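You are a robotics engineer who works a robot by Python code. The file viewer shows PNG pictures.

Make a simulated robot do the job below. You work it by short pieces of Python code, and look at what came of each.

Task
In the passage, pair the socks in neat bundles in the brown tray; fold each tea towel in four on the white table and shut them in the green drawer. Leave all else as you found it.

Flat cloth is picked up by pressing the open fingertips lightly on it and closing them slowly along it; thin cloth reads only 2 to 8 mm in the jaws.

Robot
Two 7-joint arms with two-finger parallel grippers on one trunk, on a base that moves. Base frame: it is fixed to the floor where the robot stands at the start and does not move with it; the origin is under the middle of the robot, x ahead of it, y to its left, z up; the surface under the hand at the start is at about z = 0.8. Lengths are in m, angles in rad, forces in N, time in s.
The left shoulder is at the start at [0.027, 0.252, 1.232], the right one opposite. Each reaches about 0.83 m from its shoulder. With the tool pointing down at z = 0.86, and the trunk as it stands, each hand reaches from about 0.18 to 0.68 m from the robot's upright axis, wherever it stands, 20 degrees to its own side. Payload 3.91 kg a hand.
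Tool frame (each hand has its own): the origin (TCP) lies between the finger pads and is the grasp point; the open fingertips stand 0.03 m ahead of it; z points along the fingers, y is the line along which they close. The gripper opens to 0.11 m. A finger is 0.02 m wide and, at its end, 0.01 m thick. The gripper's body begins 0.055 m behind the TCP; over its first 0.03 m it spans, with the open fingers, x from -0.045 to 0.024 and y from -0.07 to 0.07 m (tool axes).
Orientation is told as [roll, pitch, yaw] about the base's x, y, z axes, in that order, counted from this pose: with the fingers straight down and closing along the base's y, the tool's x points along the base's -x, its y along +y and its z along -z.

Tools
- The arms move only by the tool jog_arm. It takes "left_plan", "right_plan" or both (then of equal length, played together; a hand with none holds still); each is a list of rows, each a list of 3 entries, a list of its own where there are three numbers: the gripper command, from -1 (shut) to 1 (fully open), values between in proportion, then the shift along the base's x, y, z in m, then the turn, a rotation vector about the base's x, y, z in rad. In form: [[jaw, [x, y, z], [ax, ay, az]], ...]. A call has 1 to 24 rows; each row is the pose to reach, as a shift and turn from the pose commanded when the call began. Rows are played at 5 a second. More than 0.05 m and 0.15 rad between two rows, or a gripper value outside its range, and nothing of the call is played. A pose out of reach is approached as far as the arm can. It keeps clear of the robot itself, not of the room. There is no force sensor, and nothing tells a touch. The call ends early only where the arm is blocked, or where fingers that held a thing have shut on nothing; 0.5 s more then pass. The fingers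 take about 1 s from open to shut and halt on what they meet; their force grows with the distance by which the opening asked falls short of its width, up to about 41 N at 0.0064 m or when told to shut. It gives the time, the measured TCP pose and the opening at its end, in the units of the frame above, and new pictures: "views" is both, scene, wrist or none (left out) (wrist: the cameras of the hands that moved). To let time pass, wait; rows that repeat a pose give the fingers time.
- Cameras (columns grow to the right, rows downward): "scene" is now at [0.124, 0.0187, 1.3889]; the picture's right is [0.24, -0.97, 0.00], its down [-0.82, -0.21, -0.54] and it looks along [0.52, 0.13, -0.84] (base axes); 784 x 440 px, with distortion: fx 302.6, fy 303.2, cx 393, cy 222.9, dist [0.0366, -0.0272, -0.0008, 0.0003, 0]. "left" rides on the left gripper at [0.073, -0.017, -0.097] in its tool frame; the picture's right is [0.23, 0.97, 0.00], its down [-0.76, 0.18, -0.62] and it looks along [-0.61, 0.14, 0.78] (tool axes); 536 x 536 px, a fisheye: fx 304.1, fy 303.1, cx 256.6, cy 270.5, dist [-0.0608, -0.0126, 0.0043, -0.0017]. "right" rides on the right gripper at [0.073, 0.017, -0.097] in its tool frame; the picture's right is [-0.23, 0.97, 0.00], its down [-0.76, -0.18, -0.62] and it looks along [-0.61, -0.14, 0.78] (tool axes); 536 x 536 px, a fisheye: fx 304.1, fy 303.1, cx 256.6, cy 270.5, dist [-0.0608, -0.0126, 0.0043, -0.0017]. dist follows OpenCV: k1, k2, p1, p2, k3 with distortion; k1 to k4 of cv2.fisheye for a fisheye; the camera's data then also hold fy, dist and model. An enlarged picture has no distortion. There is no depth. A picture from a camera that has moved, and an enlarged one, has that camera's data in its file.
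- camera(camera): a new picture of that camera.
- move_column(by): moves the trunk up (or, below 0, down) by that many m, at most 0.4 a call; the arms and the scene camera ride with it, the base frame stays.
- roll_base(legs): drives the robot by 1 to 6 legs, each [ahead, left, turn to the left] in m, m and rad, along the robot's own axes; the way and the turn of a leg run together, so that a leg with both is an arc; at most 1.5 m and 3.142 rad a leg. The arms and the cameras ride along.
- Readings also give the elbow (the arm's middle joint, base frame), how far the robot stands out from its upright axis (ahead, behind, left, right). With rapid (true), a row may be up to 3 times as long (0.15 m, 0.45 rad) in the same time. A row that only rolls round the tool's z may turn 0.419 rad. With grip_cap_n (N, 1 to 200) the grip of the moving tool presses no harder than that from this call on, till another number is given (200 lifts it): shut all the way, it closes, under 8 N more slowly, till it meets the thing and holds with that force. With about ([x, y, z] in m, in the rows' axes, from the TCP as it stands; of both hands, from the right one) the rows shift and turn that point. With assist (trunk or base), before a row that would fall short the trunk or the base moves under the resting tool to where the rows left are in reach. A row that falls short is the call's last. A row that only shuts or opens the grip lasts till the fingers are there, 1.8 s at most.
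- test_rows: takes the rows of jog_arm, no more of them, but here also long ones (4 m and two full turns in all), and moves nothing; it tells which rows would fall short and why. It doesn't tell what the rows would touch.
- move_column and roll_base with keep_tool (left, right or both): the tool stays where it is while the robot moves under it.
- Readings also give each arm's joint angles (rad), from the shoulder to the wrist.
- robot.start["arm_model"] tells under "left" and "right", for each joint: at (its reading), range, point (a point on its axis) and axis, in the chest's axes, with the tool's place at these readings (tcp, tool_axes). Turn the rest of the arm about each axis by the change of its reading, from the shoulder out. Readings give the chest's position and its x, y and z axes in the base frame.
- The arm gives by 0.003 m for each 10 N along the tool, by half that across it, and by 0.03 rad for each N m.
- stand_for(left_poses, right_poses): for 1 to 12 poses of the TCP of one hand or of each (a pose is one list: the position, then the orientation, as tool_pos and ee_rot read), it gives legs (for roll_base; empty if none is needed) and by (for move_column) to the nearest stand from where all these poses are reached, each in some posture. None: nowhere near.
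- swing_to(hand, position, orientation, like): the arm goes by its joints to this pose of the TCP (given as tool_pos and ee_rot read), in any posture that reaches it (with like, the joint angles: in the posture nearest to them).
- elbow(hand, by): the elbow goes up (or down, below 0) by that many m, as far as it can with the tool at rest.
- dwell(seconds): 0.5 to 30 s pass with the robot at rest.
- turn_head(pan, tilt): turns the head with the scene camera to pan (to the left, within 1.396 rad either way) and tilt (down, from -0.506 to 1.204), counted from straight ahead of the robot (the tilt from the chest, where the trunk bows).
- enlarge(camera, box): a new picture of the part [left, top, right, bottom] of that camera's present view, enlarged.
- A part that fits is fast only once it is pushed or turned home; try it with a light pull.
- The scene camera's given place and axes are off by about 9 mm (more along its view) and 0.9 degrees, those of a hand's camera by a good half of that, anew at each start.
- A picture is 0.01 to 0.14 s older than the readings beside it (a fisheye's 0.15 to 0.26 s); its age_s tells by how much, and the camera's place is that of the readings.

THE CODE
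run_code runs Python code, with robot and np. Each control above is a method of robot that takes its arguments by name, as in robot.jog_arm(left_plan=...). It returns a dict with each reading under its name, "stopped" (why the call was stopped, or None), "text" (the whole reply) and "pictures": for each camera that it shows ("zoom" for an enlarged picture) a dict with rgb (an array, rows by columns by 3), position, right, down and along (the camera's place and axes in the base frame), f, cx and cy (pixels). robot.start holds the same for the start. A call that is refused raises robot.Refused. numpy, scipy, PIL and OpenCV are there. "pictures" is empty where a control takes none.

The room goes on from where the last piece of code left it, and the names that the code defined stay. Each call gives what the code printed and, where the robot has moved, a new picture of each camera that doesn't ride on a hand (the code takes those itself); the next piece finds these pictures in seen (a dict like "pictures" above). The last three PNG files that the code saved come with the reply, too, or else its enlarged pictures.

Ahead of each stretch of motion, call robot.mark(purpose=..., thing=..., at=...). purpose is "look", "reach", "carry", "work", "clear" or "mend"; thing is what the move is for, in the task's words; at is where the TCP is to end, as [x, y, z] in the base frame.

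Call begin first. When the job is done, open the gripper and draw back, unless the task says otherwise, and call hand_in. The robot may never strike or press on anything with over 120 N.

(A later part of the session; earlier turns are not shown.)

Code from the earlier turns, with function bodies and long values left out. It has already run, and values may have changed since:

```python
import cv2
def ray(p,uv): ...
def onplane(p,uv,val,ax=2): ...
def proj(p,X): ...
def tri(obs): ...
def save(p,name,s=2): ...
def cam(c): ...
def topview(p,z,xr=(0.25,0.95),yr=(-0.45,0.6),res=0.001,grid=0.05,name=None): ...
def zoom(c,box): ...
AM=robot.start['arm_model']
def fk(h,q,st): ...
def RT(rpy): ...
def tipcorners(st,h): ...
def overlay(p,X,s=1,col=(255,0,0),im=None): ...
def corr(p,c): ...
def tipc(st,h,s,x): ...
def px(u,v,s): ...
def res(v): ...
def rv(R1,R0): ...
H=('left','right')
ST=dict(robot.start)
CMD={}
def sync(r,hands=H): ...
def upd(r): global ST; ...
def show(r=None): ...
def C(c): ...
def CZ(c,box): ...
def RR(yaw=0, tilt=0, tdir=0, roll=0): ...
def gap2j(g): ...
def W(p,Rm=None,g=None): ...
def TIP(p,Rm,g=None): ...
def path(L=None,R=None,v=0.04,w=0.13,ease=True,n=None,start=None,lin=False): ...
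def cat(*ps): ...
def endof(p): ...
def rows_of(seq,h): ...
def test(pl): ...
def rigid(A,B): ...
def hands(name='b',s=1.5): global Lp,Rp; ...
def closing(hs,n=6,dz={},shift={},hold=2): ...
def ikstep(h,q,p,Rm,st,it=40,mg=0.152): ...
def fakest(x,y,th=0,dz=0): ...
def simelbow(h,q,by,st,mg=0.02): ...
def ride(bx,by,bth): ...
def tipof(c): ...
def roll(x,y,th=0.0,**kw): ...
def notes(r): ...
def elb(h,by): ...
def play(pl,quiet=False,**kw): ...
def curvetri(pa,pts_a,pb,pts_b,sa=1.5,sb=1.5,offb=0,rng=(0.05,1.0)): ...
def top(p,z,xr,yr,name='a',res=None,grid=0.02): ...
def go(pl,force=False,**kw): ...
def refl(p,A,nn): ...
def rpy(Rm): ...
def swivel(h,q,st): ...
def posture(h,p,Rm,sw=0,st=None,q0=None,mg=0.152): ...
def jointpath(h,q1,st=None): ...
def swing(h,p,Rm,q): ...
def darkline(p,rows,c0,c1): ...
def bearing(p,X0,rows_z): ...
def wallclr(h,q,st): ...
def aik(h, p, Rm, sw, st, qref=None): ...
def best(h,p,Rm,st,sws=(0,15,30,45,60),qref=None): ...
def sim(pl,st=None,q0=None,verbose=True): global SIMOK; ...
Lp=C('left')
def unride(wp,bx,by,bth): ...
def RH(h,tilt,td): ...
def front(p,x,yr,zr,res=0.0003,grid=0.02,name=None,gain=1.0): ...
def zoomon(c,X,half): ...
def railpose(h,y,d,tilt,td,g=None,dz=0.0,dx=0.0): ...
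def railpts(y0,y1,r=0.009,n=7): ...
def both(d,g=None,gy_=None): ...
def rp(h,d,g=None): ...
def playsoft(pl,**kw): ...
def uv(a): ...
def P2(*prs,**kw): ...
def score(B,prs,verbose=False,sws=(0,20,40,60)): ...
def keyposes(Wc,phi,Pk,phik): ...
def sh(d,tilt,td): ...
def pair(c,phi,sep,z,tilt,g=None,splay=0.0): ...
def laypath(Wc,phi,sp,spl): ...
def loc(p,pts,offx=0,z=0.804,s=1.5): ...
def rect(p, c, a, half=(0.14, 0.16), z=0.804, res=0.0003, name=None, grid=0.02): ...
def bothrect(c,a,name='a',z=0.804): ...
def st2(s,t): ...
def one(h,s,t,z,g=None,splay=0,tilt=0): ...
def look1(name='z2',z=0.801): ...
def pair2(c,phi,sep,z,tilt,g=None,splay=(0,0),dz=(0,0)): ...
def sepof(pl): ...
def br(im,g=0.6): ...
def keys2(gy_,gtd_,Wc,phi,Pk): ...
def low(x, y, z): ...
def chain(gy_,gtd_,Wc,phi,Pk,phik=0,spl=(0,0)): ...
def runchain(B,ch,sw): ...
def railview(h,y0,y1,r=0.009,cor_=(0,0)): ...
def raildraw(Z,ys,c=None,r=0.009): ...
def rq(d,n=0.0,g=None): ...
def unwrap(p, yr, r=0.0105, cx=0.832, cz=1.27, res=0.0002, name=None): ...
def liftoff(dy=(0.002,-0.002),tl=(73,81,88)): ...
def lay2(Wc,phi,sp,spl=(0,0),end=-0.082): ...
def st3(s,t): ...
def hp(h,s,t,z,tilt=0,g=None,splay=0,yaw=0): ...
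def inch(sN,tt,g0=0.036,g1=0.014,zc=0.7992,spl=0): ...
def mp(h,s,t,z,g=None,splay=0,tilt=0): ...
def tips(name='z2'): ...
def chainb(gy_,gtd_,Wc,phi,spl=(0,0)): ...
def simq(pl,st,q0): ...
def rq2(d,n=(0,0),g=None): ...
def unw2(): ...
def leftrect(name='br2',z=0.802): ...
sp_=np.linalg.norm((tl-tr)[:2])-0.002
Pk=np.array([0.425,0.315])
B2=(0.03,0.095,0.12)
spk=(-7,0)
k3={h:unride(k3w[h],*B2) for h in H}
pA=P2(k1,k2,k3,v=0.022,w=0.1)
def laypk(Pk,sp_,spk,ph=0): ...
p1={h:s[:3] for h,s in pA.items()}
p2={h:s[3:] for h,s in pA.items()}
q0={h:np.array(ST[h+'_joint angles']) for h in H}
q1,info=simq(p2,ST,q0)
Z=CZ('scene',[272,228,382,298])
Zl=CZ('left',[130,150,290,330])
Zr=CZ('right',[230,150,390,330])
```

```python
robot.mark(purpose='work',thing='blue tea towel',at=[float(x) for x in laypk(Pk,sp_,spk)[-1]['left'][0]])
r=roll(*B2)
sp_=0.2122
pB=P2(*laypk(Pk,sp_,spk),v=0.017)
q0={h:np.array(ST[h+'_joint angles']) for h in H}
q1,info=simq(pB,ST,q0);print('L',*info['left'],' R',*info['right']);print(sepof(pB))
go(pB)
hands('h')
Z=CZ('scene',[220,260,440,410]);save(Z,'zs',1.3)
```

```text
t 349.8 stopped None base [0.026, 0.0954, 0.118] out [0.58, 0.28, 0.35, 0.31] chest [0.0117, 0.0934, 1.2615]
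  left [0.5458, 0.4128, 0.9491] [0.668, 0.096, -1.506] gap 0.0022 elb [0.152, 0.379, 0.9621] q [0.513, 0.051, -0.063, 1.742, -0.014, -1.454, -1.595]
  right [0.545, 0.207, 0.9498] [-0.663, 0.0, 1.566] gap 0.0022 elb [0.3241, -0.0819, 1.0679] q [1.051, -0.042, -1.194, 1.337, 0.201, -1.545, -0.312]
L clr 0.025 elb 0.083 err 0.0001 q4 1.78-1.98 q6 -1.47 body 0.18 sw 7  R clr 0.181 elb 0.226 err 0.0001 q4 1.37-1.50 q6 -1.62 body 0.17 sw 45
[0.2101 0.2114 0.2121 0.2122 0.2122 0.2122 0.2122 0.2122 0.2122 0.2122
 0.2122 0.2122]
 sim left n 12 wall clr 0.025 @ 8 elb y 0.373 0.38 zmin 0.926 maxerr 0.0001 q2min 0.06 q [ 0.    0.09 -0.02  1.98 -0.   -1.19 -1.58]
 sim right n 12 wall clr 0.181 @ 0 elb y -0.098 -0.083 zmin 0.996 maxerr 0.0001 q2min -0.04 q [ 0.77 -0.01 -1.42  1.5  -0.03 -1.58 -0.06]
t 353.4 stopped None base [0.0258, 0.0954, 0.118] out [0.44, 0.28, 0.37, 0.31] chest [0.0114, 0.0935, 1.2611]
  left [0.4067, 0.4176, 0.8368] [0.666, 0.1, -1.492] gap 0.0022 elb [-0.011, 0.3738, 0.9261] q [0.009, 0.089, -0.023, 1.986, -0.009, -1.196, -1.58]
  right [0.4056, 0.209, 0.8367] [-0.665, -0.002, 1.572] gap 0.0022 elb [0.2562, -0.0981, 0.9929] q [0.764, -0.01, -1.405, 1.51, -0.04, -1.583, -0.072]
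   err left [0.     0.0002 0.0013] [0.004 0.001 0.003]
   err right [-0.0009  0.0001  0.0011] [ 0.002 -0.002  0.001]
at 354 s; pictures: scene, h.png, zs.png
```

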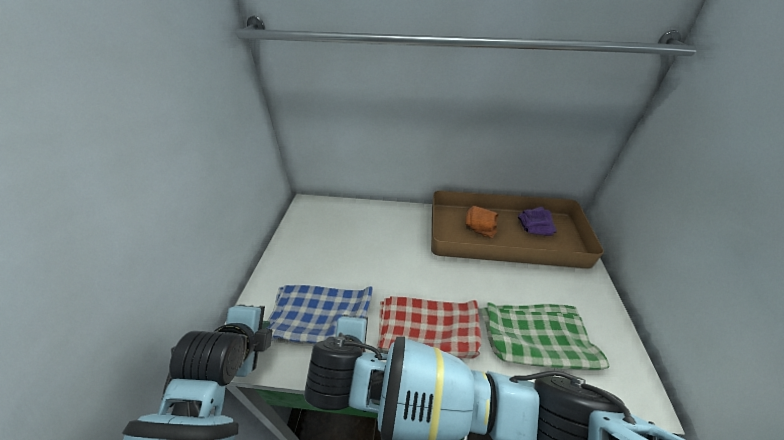

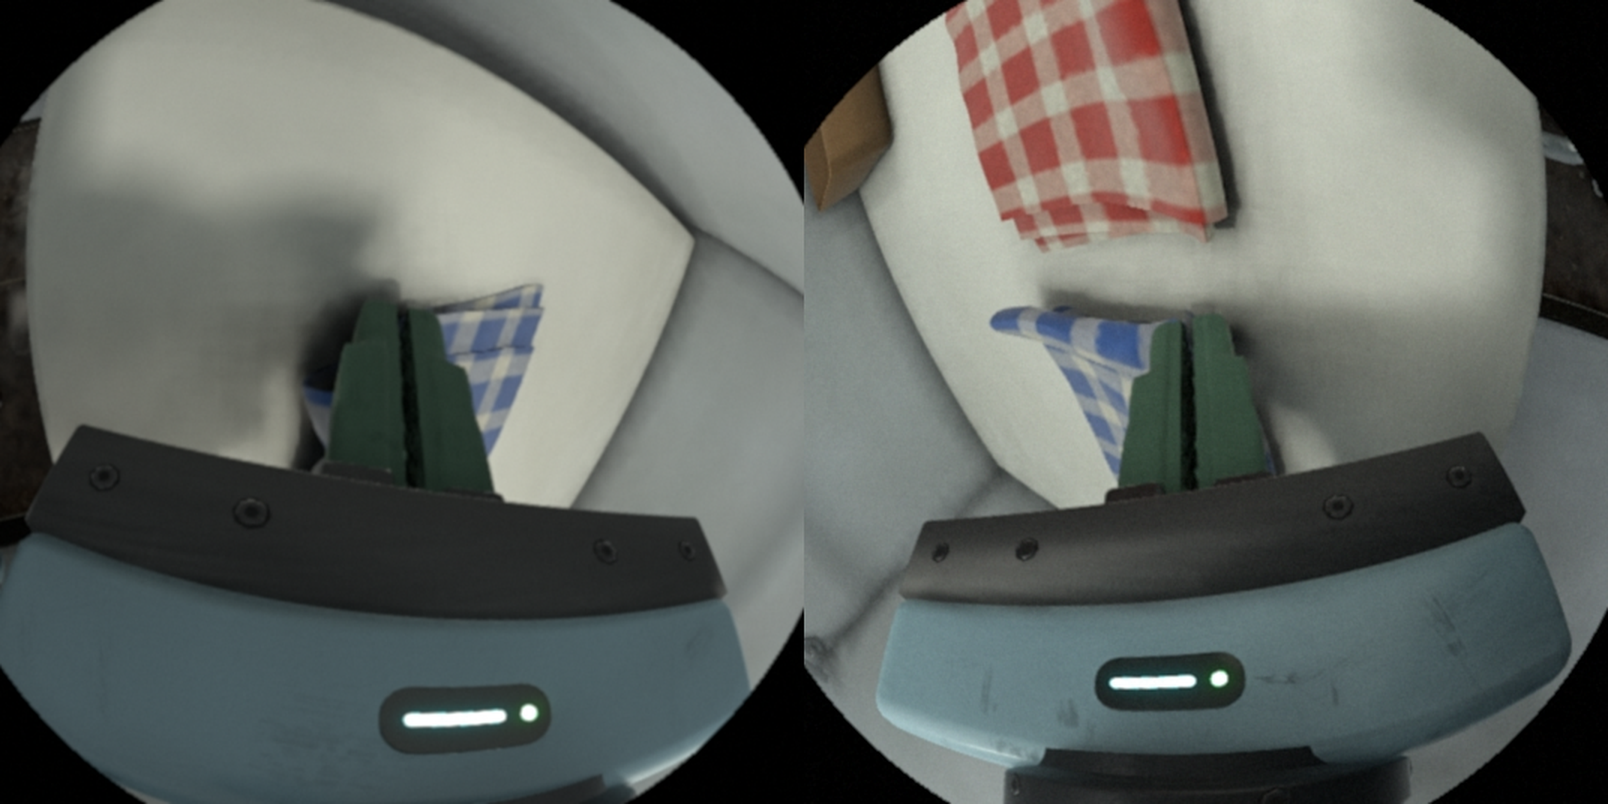

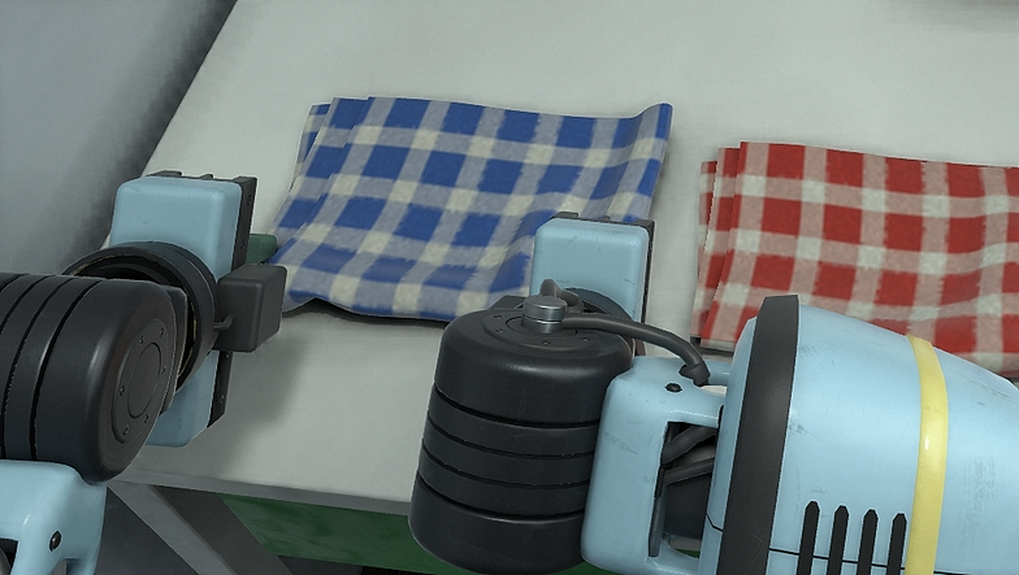

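```python
r1=pair2(Pk+[-0.002,0],0,sp_+0.003,0.817,38,0.026,spk)
r2=pair2(Pk+[-0.02,-0.002],0,sp_+0.008,0.842,39,0.03,spk)
r3=pair2(Pk+[-0.025,-0.02],0,sp_+0.03,0.885,42,0.04,(-4,0))
p1=P2(r1,n=3,ease=False);p2=P2(r2,r3,v=0.025,start=endof(p1))
pl=cat(p1,p2)
q1,info=simq(pl,ST,{h:np.array(ST[h+'_joint angles']) for h in H});print('L',*info['left'],' R',*info['right'])
robot.mark(purpose='clear',thing='blue tea towel',at=[float(x) for x in r3['left'][0]])
go(pl)
hands('h')
Zr=CZ('right',[150,20,420,340]);Zl=CZ('left',[90,130,320,340])
save(br(np.hstack([Zl['rgb'],Zr['rgb']]),0.7),'z2',1.5)
```

```text
L clr 0.022 elb 0.080 err 0.0002 q4 1.99-2.25 q6 -1.33 body 0.21 sw 9  R clr 0.182 elb 0.194 err 0.0001 q4 1.51-1.85 q6 -1.82 body 0.17 sw 44
 sim left n 8 wall clr 0.022 @ 5 elb y 0.375 0.383 zmin 0.926 maxerr 0.0002 q2min 0.09 q [-0.05  0.12  0.02  2.25  0.1  -1.33 -1.6 ]
 sim right n 8 wall clr 0.182 @ 0 elb y -0.13 -0.099 zmin 0.993 maxerr 0.0001 q2min -0.01 q [ 0.78  0.09 -1.41  1.85 -0.07 -1.82 -0.09]
t 356.0 stopped None base [0.0258, 0.0954, 0.118] out [0.43, 0.28, 0.38, 0.32] chest [0.0107, 0.0937, 1.2615]
  left [0.3794, 0.4141, 0.9084] [0.731, 0.056, -1.522] gap 0.041 elb [-0.0299, 0.3832, 0.928] q [-0.047, 0.119, 0.016, 2.246, 0.091, -1.339, -1.595]
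  right [0.3795, 0.1743, 0.9083] [-0.735, -0.002, 1.569] gap 0.0412 elb [0.268, -0.1299, 0.9979] q [0.789, 0.089, -1.415, 1.845, -0.068, -1.824, -0.08]
   err left [-0.0006  0.0001  0.0012] [0.004 0.003 0.002]
   err right [-0.0004  0.0004  0.001 ] [ 0.002 -0.002 -0.002]
at 356 s; pictures: scene, h.png, z2.png
```

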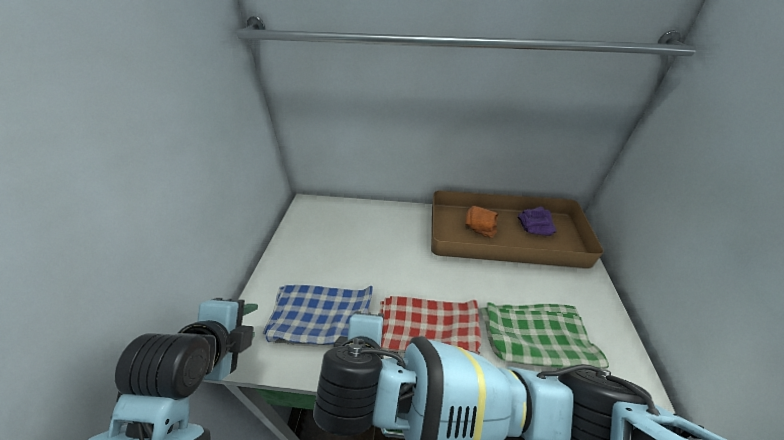

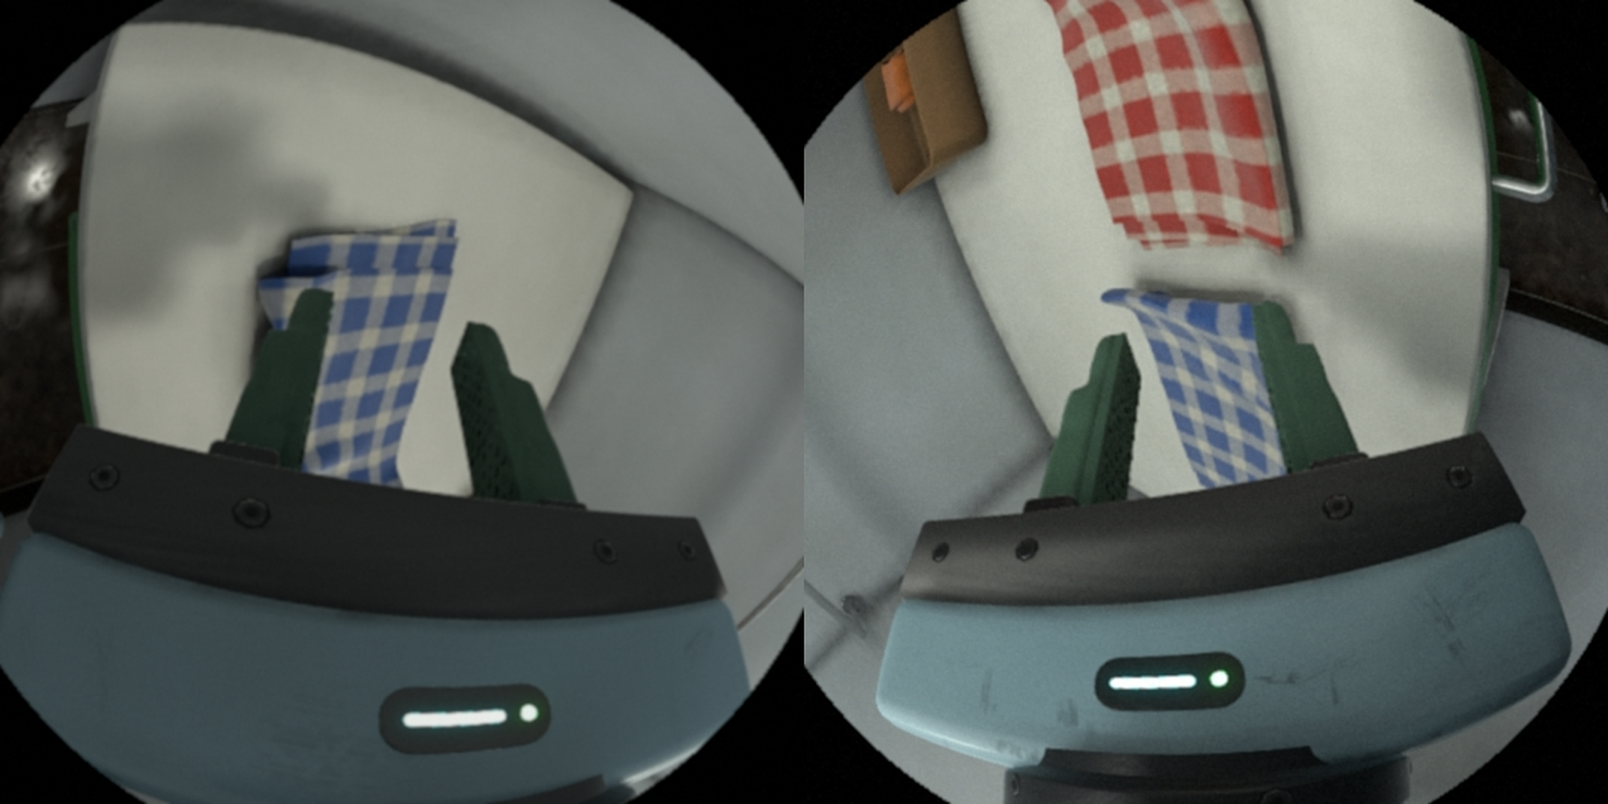

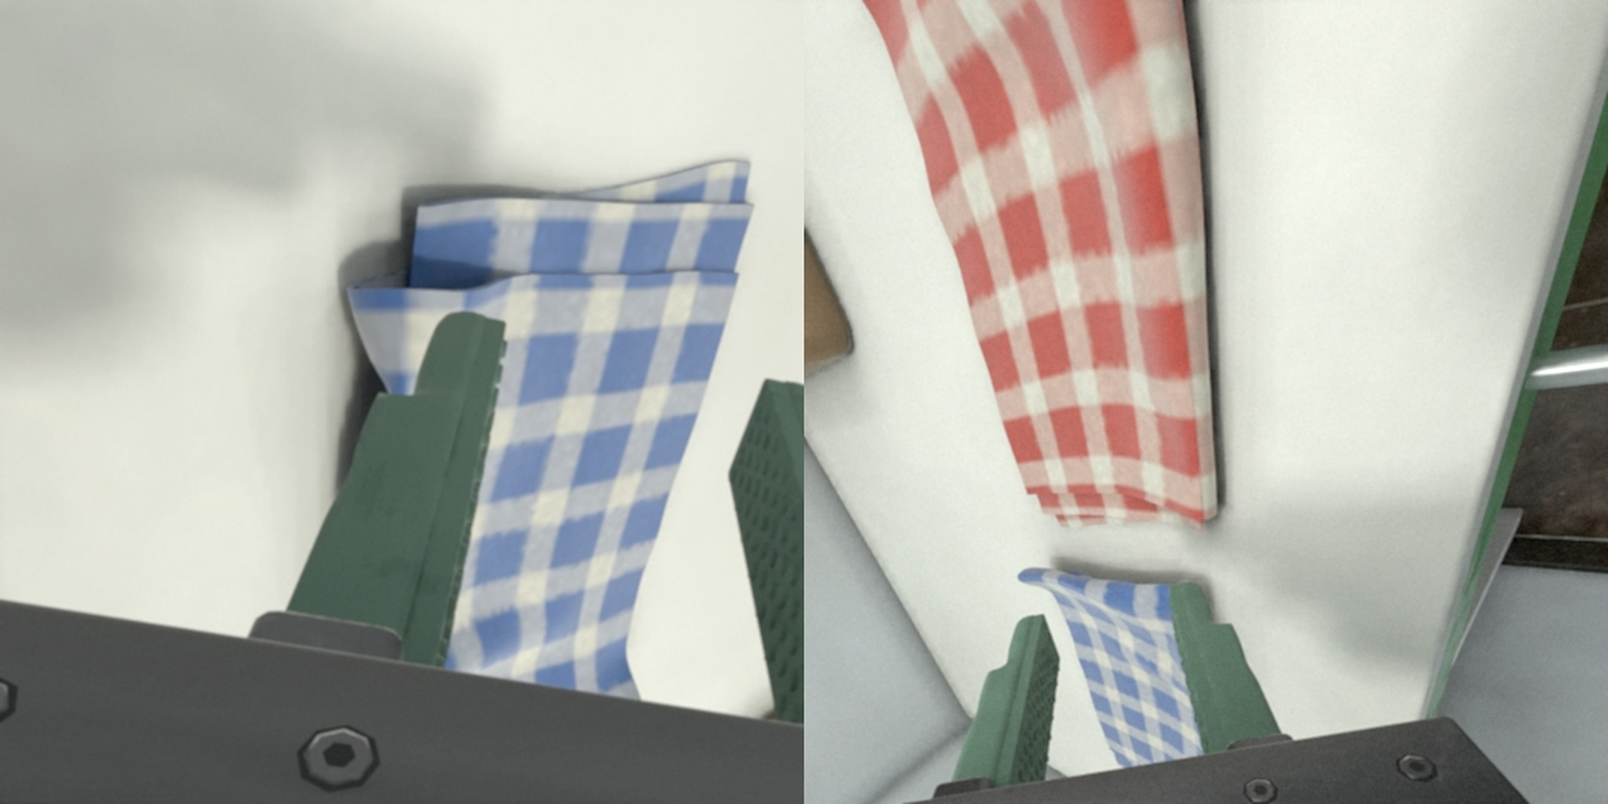

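```python
Hr0=CZ('right',[440,40,536,160])
robot.mark(purpose='look',thing='green drawer',at=[float(x) for x in CMD['right'][0]])
r=robot.turn_head(pan=1.39,tilt=0.85);upd(r)
S=C('scene');save(br(S['rgb'],0.7),'s',1.6);save(br(Hr0['rgb'],0.7),'z2',1.2)
for p in [(-0.3,0.535,0),(-0.6,0.535,0),(-0.9,0.535,0),(-0.6,0.535,0.6),(-0.6,0.3,0)]: print(p,proj(S,np.array([p],float))[0]*1.6)
```

```text
(-0.3, 0.535, 0) [488.2754 616.164 ]
(-0.6, 0.535, 0) [370.7792 625.9422]
(-0.9, 0.535, 0) [251.3636 634.8901]
(-0.6, 0.535, 0.6) [227.9636 540.1358]
(-0.6, 0.3, 0) [343.6483 740.0224]
at 358 s; pictures: scene, s.png, z2.png
```

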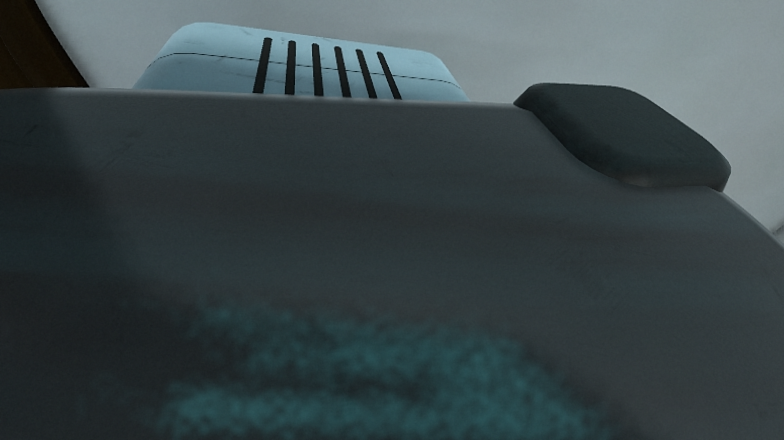

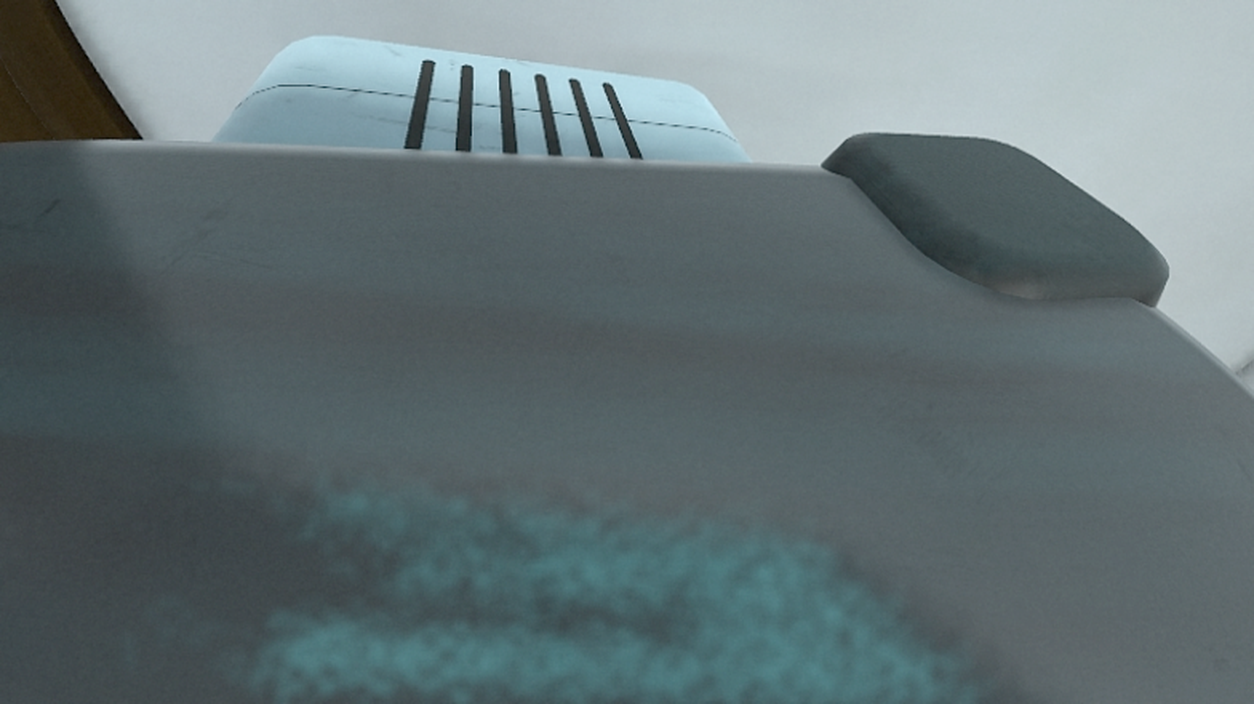

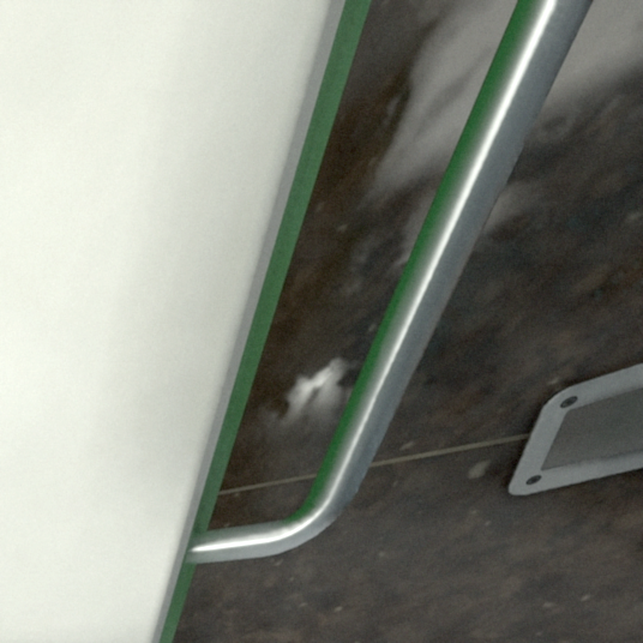

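```python
show()
for k,v in ST.items():
    if k not in ('pictures','text','arm_model'): print(k,v)
```

```text
t 357.9 stopped None base [0.0258, 0.0954, 0.118] out [0.43, 0.28, 0.38, 0.32] chest [0.0107, 0.0936, 1.2615]
  left [0.3794, 0.4141, 0.9083] [0.731, 0.056, -1.522] gap 0.041 elb [-0.0299, 0.3832, 0.928] q [-0.047, 0.119, 0.016, 2.246, 0.091, -1.339, -1.595]
  right [0.3795, 0.1741, 0.9081] [-0.733, -0.002, 1.569] gap 0.0412 elb [0.268, -0.1299, 0.9979] q [0.789, 0.089, -1.415, 1.845, -0.068, -1.824, -0.079]
stopped None
time_s 357.9
left_tool_pos [0.3794, 0.4141, 0.9083]
left_ee_rot [0.731, 0.056, -1.522]
left_finger_gap 0.041
left_joint angles [-0.047, 0.119, 0.016, 2.246, 0.091, -1.339, -1.595]
left_elbow [-0.0299, 0.3832, 0.928]
right_tool_pos [0.3795, 0.1741, 0.9081]
right_ee_rot [-0.733, -0.002, 1.569]
right_finger_gap 0.0412
right_joint angles [0.789, 0.089, -1.415, 1.845, -0.068, -1.824, -0.079]
right_elbow [0.268, -0.1299, 0.9979]
trunk travel left (down, up) [-0.513, 0.002]
robot x, y, heading [0.0258, 0.0954, 0.118]
stands out [0.43, 0.28, 0.38, 0.32]
chest position [0.0107, 0.0936, 1.2615]
chest axes [[0.9853, 0.1153, -0.1264], [-0.1162, 0.9932, 0.0], [0.1256, 0.0147, 0.992]]
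head pan, tilt [1.388, 0.85]
at 358 s; pictures: none, as the robot has not moved
```

```python
robot.mark(purpose='look',thing='green drawer',at=[0.38,0.174,0.908])
r=robot.turn_head(pan=0.0,tilt=1.0);upd(r)
S=C('scene');save(S,'a',2)
print(S['position'],S['along'])
```

```text
[0.1146 0.1096 1.4046] [ 0.5299  0.0542 -0.8464]
at 360 s; pictures: scene, a.png
```

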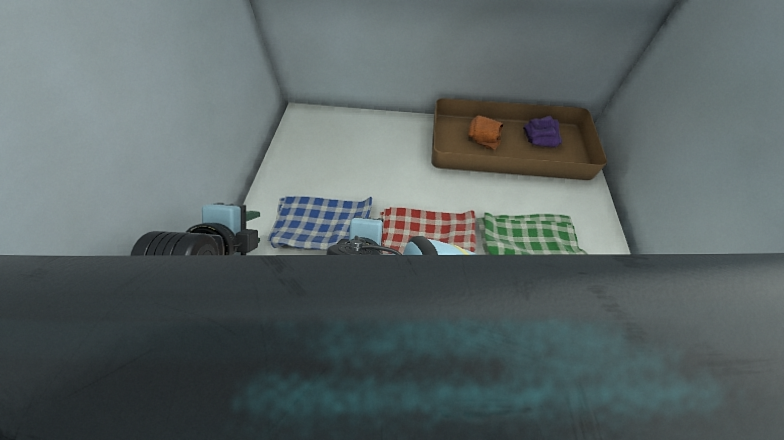

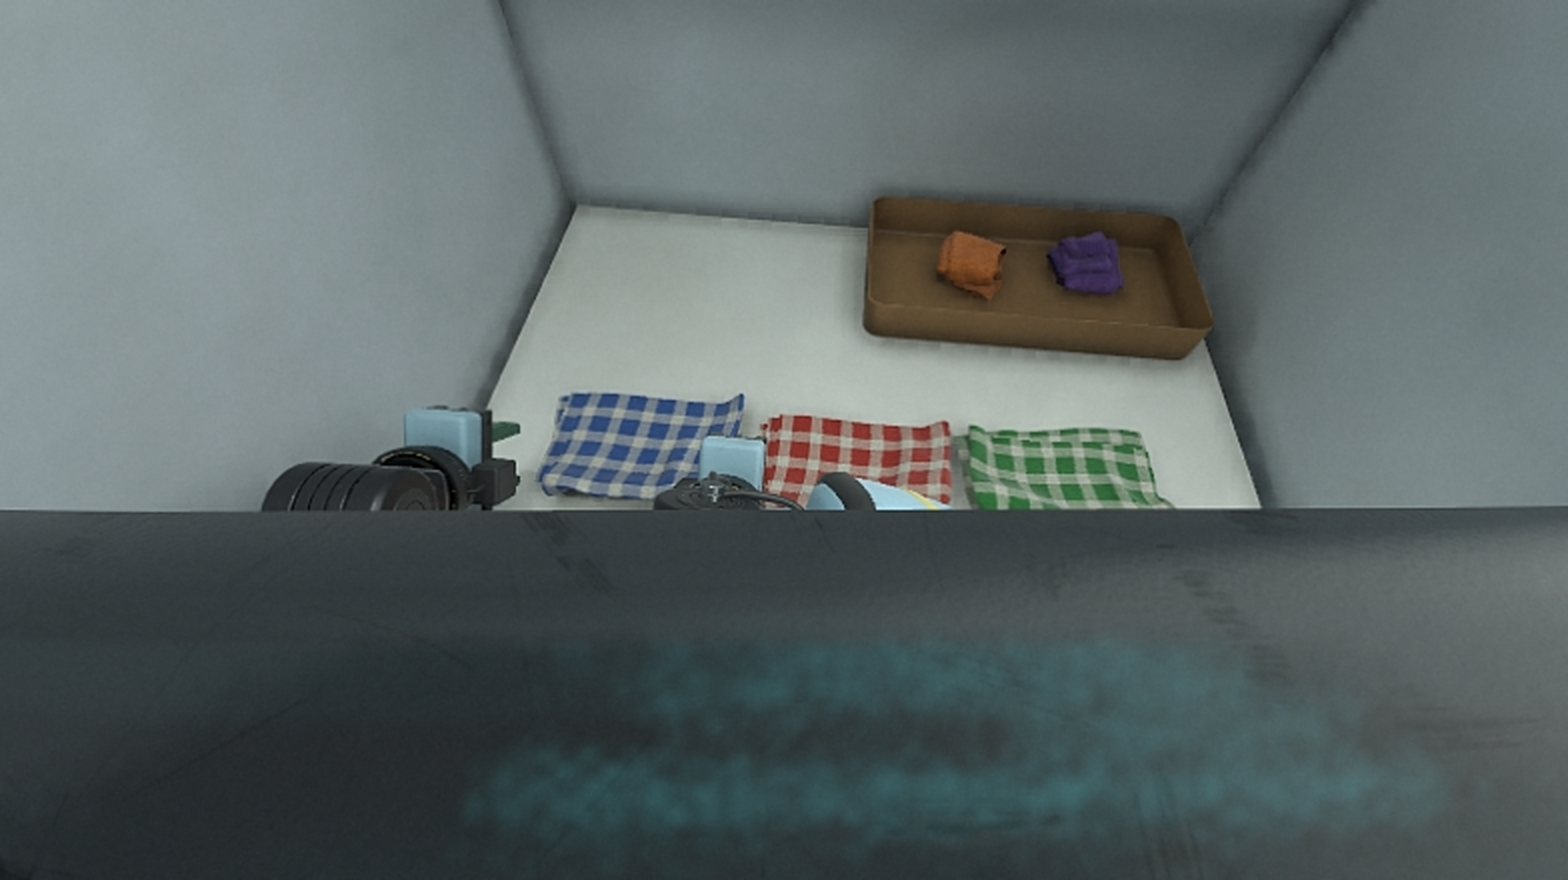

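```python
def trial(B,tilt=40,pull=0.26,yh=0.05,dz=0):
    st=fakest(*B,dz=dz);s=ride(*B)
    s={h:(s[h][0]+[0,0,dz],s[h][1],s[h][2]) for h in s}
    Rm=RH('right',tilt,0);bar=np.array([0.277,yh,0.72]);g=bar-0.012*Rm[:,2]
    pl=path(R=[W(g-0.07*Rm[:,2],Rm,0.032),W(g,Rm),W(g-[pull/2,0,0]),W(g-[pull,0,0])],start=s)
    q,info=simq(pl,st,{'right':ST['right_joint angles']})
    n=len(pl['right'])
    print(B,tilt,info['right'],q['right'].round(2),'elb',fk('right',q['right'],st)[2][3].round(3),'wr',fk('right',q['right'],st)[2][5].round(3))
for B in [(-0.20,0.11,0),(-0.24,0.11,0),(-0.28,0.11,0),(-0.32,0.11,0)]:
    for t in (35,45): trial(B,t)
print(AM['right']['range'])
```

```text
(-0.2, 0.11, 0) 35 ('clr 0.073', 'elb 0.073', 'err 0.0000', 'q4 1.28-1.86', 'q6 -1.76', 'body 0.34', 'sw', 32) [ 0.4   0.42 -1.6   1.86 -0.35 -1.46  0.07] elb [-0.11  -0.251  0.955] wr [-0.099  0.05   0.885]
(-0.2, 0.11, 0) 45 ('clr 0.079', 'elb 0.079', 'err 0.0000', 'q4 1.28-1.86', 'q6 -1.76', 'body 0.34', 'sw', 29) [ 0.4   0.4  -1.69  1.8  -0.56 -1.48  0.19] elb [-0.113 -0.245  0.952] wr [-0.126  0.05   0.863]
(-0.24, 0.11, 0) 35 ('clr 0.076', 'elb 0.076', 'err 0.0001', 'q4 1.12-1.85', 'q6 -1.76', 'body 0.33', 'sw', 38) [ 0.45  0.41 -1.54  1.81 -0.28 -1.4   0.02] elb [-0.134 -0.248  0.959] wr [-0.099  0.05   0.885]
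(-0.24, 0.11, 0) 45 ('clr 0.080', 'elb 0.080', 'err 0.0000', 'q4 1.14-1.85', 'q6 -1.76', 'body 0.33', 'sw', 36) [ 0.44  0.4  -1.63  1.76 -0.5  -1.41  0.14] elb [-0.139 -0.244  0.956] wr [-0.126  0.05   0.863]
(-0.28, 0.11, 0) 35 ('clr 0.081', 'elb 0.081', 'err 0.0001', 'q4 0.88-1.84', 'q6 -1.76', 'body 0.29', 'sw', 43) [ 0.5   0.4  -1.49  1.75 -0.21 -1.35 -0.03] elb [-0.158 -0.243  0.963] wr [-0.099  0.05   0.885]
(-0.28, 0.11, 0) 45 ('clr 0.083', 'elb 0.083', 'err 0.0001', 'q4 0.92-1.84', 'q6 -1.75', 'body 0.31', 'sw', 42) [ 0.49  0.39 -1.57  1.71 -0.44 -1.34  0.1 ] elb [-0.164 -0.241  0.96 ] wr [-0.126  0.05   0.863]
(-0.32, 0.11, 0) 35 ('clr 0.088', 'elb 0.088', 'err 0.0001', 'q4 0.53-1.83', 'q6 -1.76', 'body 0.16', 'sw', 47) [ 0.55  0.37 -1.44  1.68 -0.14 -1.29 -0.08] elb [-0.18  -0.236  0.968] wr [-0.099  0.05   0.885]
(-0.32, 0.11, 0) 45 ('clr 0.089', 'elb 0.089', 'err 0.0000', 'q4 0.63-1.83', 'q6 -1.76', 'body 0.20', 'sw', 47) [ 0.53  0.37 -1.51  1.65 -0.38 -1.28  0.06] elb [-0.188 -0.235  0.964] wr [-0.126  0.05   0.863]
[[-1.15192, 2.96706], [-0.40143, 2.56563], [-2.56563, 2.56563], [0.03491, 2.51327], [-2.86234, 2.86234], [-2.00713, 2.00713], [-3.00197, 3.00197]]
at 360 s; pictures: none, as the robot has not moved
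```

```python
B=(-0.27,0.11,0.0)
s=ride(*B);print({h:s[h][0].round(3) for h in H})
robot.mark(purpose='reach',thing='green drawer handle',at=[float(x) for x in s['right'][0]])
r=roll(*B)
S=C('scene');save(S,'a',2);hands('b')
```

```text
{'left': array([0.119, 0.385, 0.907]), 'right': array([0.091, 0.146, 0.907])}
t 362.2 stopped None base [-0.2647, 0.1085, -0.0] out [0.43, 0.28, 0.38, 0.32] chest [-0.2798, 0.1116, 1.2617]
  left [0.124, 0.3864, 0.9083] [0.731, 0.056, -1.639] gap 0.041 elb [-0.2861, 0.403, 0.9279] q [-0.047, 0.119, 0.016, 2.246, 0.091, -1.339, -1.595]
  right [0.0958, 0.1475, 0.9074] [-0.735, 0.0, 1.452] gap 0.0412 elb [-0.051, -0.1411, 0.9979] q [0.787, 0.091, -1.415, 1.845, -0.068, -1.822, -0.079]
at 362 s; pictures: scene, a.png, b.png
```

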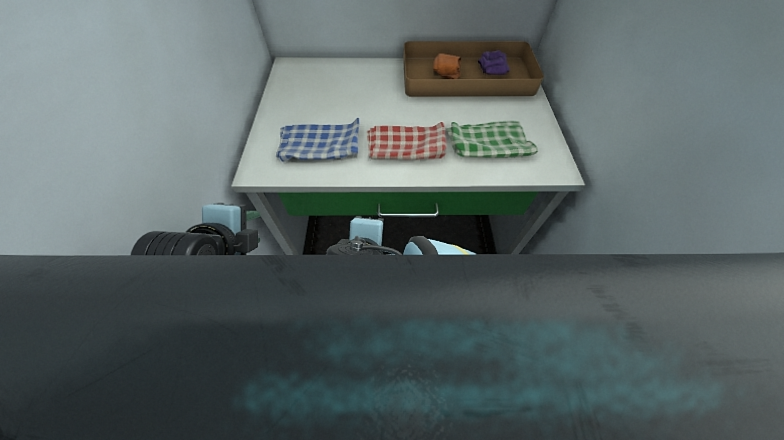

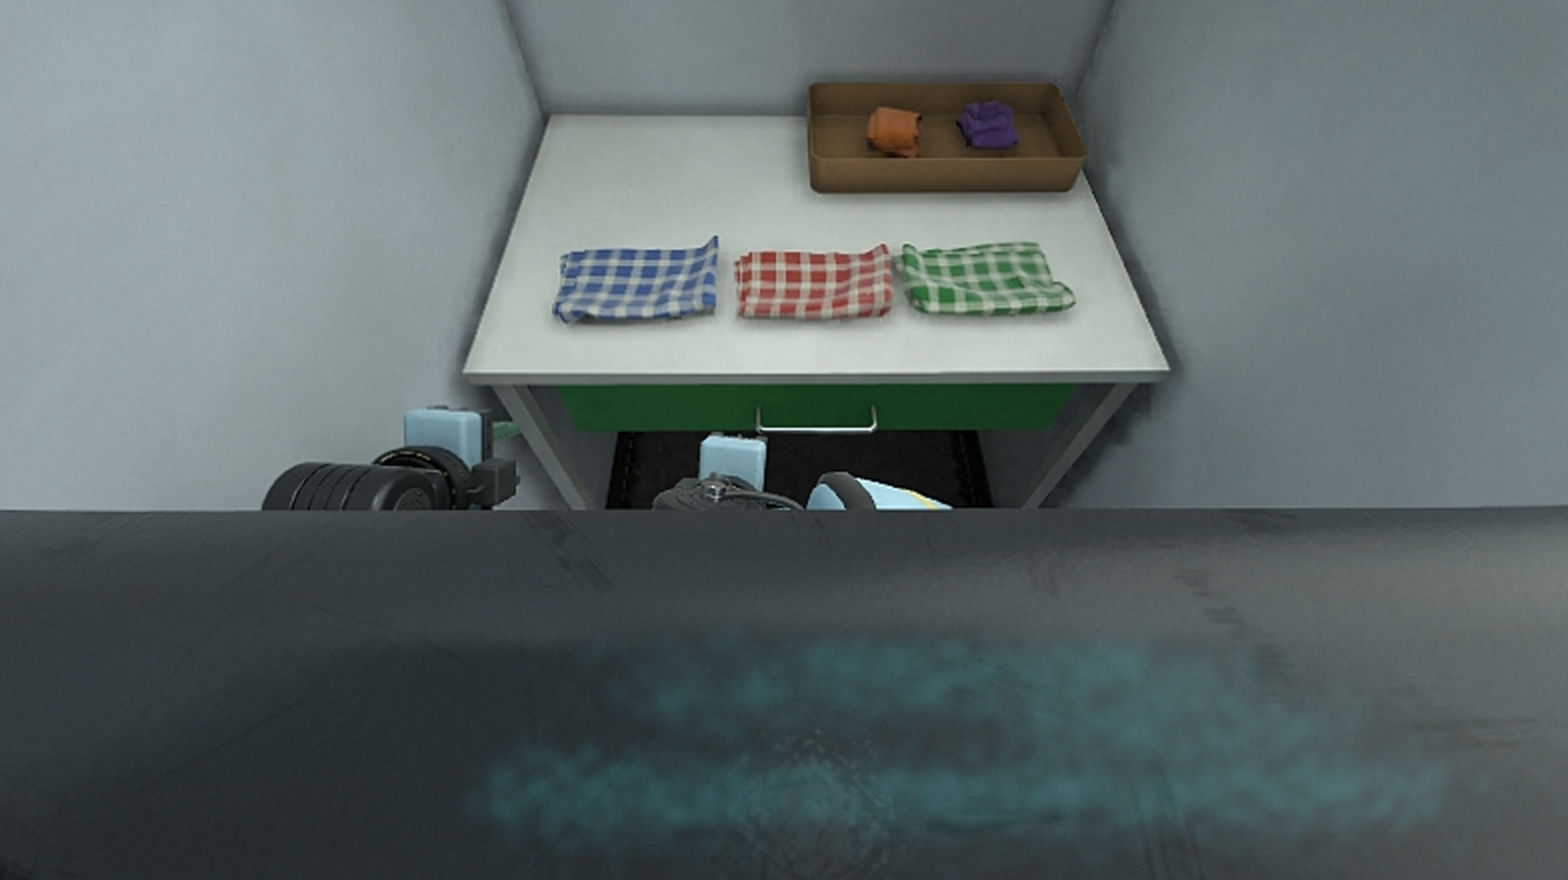

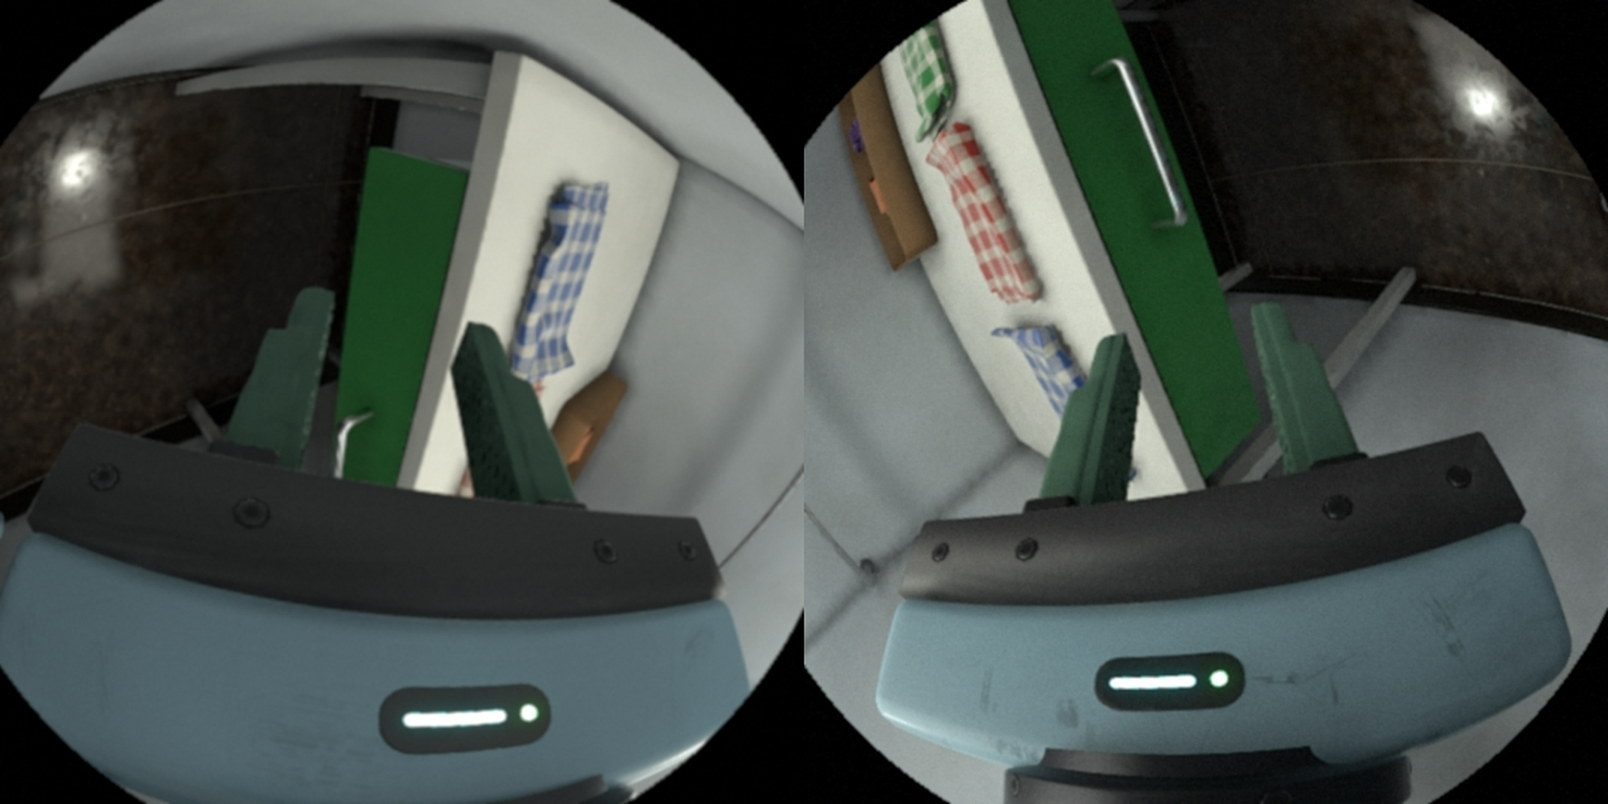

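```python
Zs=CZ('scene',[365,180,455,230]);Zr=CZ('right',[175,25,285,165]);Zl=CZ('left',[205,255,270,330])
save(Zs,'z1',1.5);save(Zr,'z2',1.5);save(Zl,'z3',1.5)
for z in (Zs,Zr,Zl): print(z['rgb'].shape,z['position'].round(3))
```

```text
(443, 784, 3) [-0.175  0.115  1.405]
(536, 536, 3) [0.008 0.081 0.97 ]
(536, 536, 3) [0.051 0.456 0.97 ]
at 362 s; pictures: z1.png, z2.png, z3.png
```

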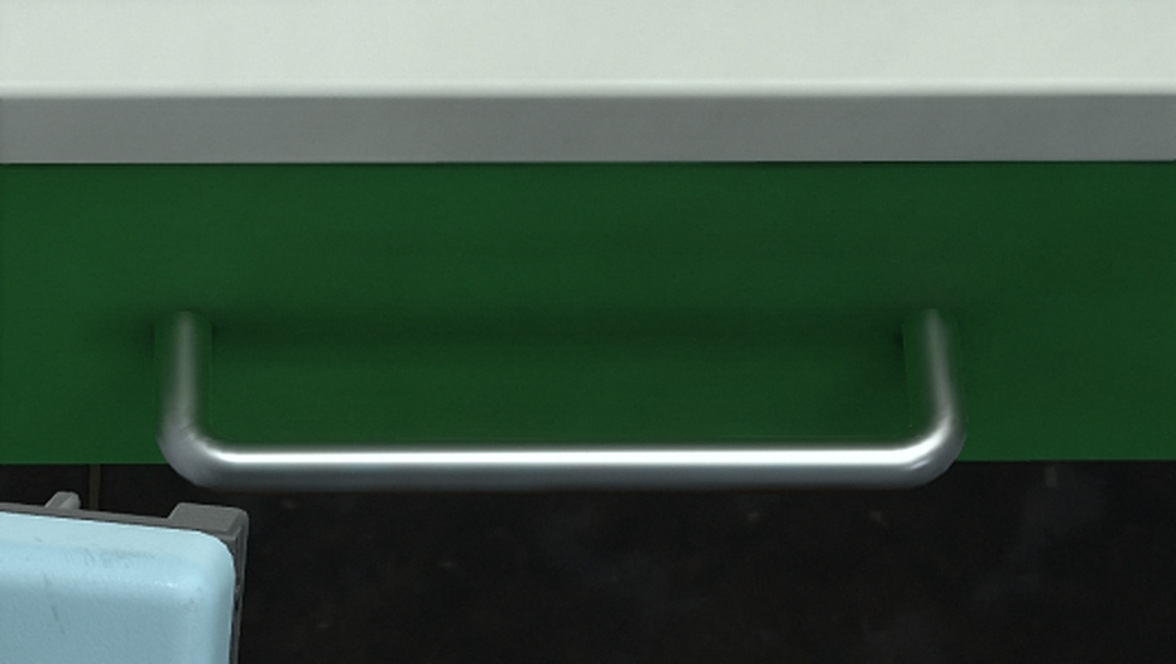

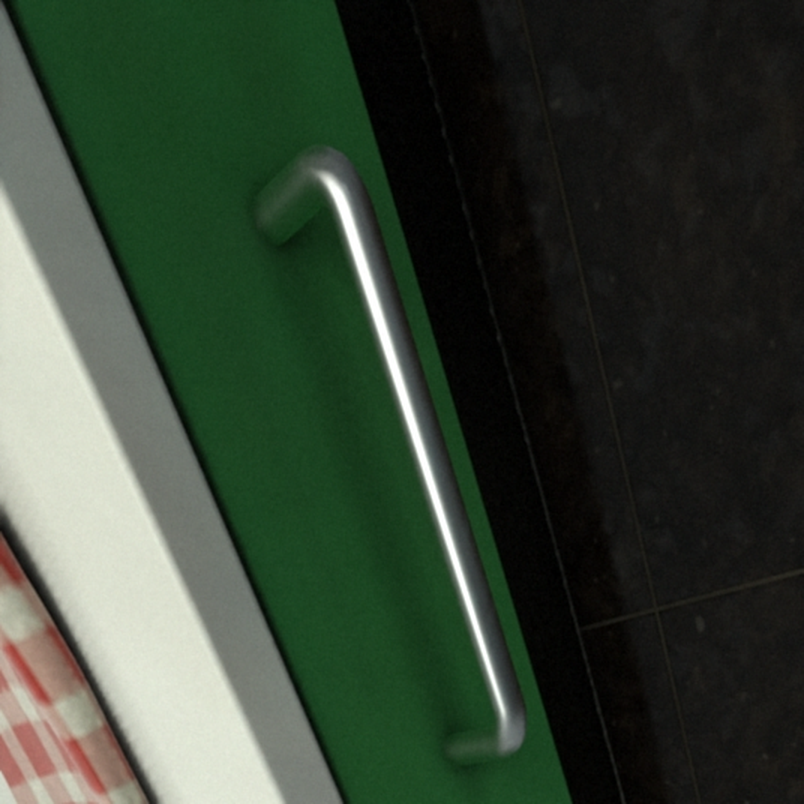

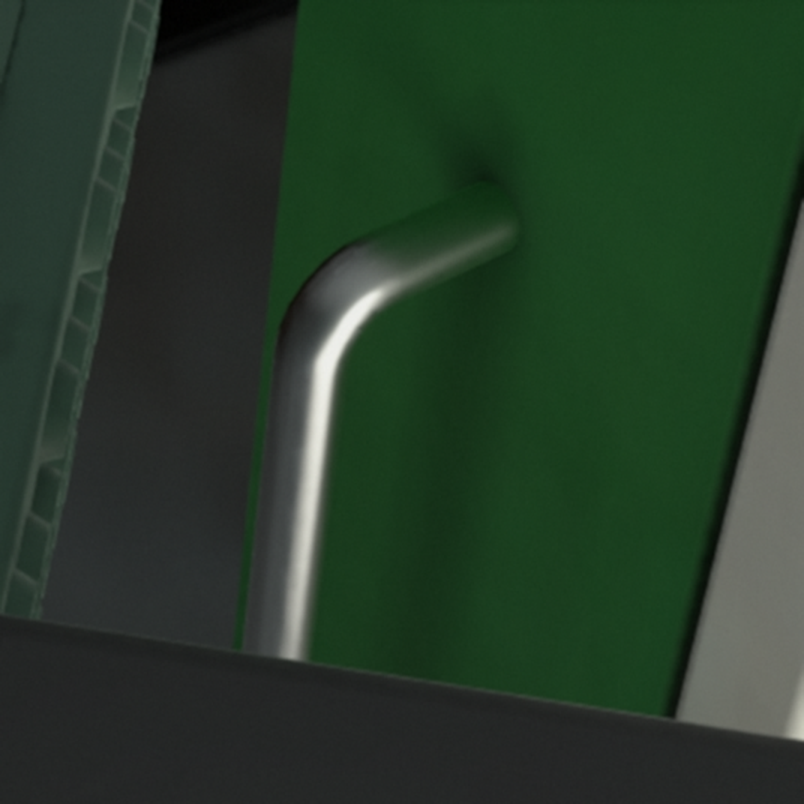

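```python
k=1/1.5
def T_(*o): 
    X,e=tri([(p,np.array(u)*k) for p,u in o]);print(X.round(4),np.round(e,4));return X
print('left corner');T_((Zs,(184,463)),(Zr,(517,742)),(Zl,(313,290)));T_((Zr,(517,742)),(Zl,(313,290)));T_((Zs,(184,463)),(Zr,(517,742)))
print('right corner');T_((Zs,(940,460)),(Zr,(333,160)))
print('left base');T_((Zs,(184,330)),(Zr,(455,750)),(Zl,(497,212)));T_((Zr,(455,750)),(Zl,(497,212)))
print('right base');T_((Zs,(931,328)),(Zr,(268,222)))
print('table edge top (scene)',onplane(Zs,np.array([(100,96),(1100,94)])*k,0.80))
for x in (0.318,0.325,0.33):
    print(x,'scene: under-edge, panel bottom',onplane(Zs,np.array([(600,161),(60,463),(1100,460)])*k,x,0).round(3))
    print(x,'right: top edge, under-edge, panel bottom',onplane(Zr,np.array([(120,440),(175,430),(455,400)])*k,x,0).round(3))
print('scene panel corners',onplane(S,np.array([(578,431),(1048,430)])/2,0.325,0).round(3))
print('left panel corner',onplane(Lp,np.array([(371,148)])/1.5,0.325,0).round(3))
```

```text
left corner
[0.2863 0.146  0.7108] [0.0013 0.0026 0.0038]
[0.2856 0.1458 0.7107] [0.0032 0.0032]
[0.286  0.1457 0.7142] [0.0006 0.0006]
right corner
[ 0.2825 -0.0126  0.7181] [0.001 0.001]
left base
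[0.322  0.1459 0.7111] [0.0011 0.0026 0.0025]
[0.3225 0.1451 0.7106] [0.0025 0.0025]
right base
[ 0.3151 -0.0127  0.7202] [0.0004 0.0004]
table edge top (scene) [[ 0.3145  0.1602  0.8   ]
 [ 0.3142 -0.0352  0.8   ]]
0.318 scene: under-edge, panel bottom [[ 0.318  0.061  0.775]
 [ 0.318  0.176  0.666]
 [ 0.318 -0.057  0.665]]
0.318 right: top edge, under-edge, panel bottom [[0.318 0.027 0.796]
 [0.318 0.028 0.777]
 [0.318 0.04  0.664]]
0.325 scene: under-edge, panel bottom [[ 0.325  0.06   0.766]
 [ 0.325  0.177  0.655]
 [ 0.325 -0.06   0.655]]
0.325 right: top edge, under-edge, panel bottom [[0.325 0.026 0.792]
 [0.325 0.027 0.773]
 [0.325 0.039 0.657]]
0.33 scene: under-edge, panel bottom [[ 0.33   0.06   0.759]
 [ 0.33   0.178  0.648]
 [ 0.33  -0.062  0.647]]
0.33 right: top edge, under-edge, panel bottom [[0.33  0.025 0.789]
 [0.33  0.026 0.77 ]
 [0.33  0.038 0.652]]
scene panel corners [[ 0.325  0.415  0.654]
 [ 0.325 -0.283  0.652]]
left panel corner [[0.325 0.411 0.653]]
at 362 s; pictures: none, as the robot has not moved
```

```python
bar=np.array([0.285,0.066,0.714]);Rg=RH('right',42,0);ax=Rg[:,2]
robot.mark(purpose='reach',thing='green drawer handle',at=[float(x) for x in bar-0.011*ax])
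pl=path(R=[TIP(bar-0.075*ax,Rg,0.032),TIP(bar-0.016*ax,Rg)])
go(pl)
Rp=C('right');Zr=CZ('right',[130,40,400,310])
im=br(Zr['rgb']).copy()
for X in [bar+[0,d,0] for d in (-0.079,-0.04,0,0.04,0.079)]:
    u=proj(Zr,X)[0];cv2.circle(im,(int(u[0]),int(u[1])),2,(255,0,0),-1)
for s_ in (-1,1):
    u=proj(Zr,tipof(CMD['right'])+s_*0.016*Rg[:,1])[0];cv2.circle(im,(int(u[0]),int(u[1])),2,(255,255,0),-1)
save(im,'z2',2)
```

```text
sim right n 8 wall clr 0.115 @ 3 elb y -0.209 -0.158 zmin 0.999 maxerr 0.0001 q2min 0.14 q [ 0.84  0.16 -1.4   1.12  0.01 -0.96 -0.18]
t 364.3 stopped None base [-0.265, 0.1085, -0.0] out [0.56, 0.28, 0.38, 0.35] chest [-0.2795, 0.1113, 1.2618]
  left [0.1242, 0.3861, 0.9084] [0.731, 0.056, -1.639] gap 0.041 elb [-0.287, 0.4029, 0.9283] q [-0.045, 0.119, 0.016, 2.246, 0.091, -1.339, -1.595]
  right [0.2546, 0.0654, 0.748] [-0.733, -0.004, 1.574] gap 0.0311 elb [-0.0409, -0.165, 1.0079] q [0.827, 0.161, -1.374, 1.124, 0.002, -0.956, -0.195]
   err right [ 0.0004 -0.0006 -0.0002] [0.004 0.    0.003]
at 364 s; pictures: scene, z2.png
```

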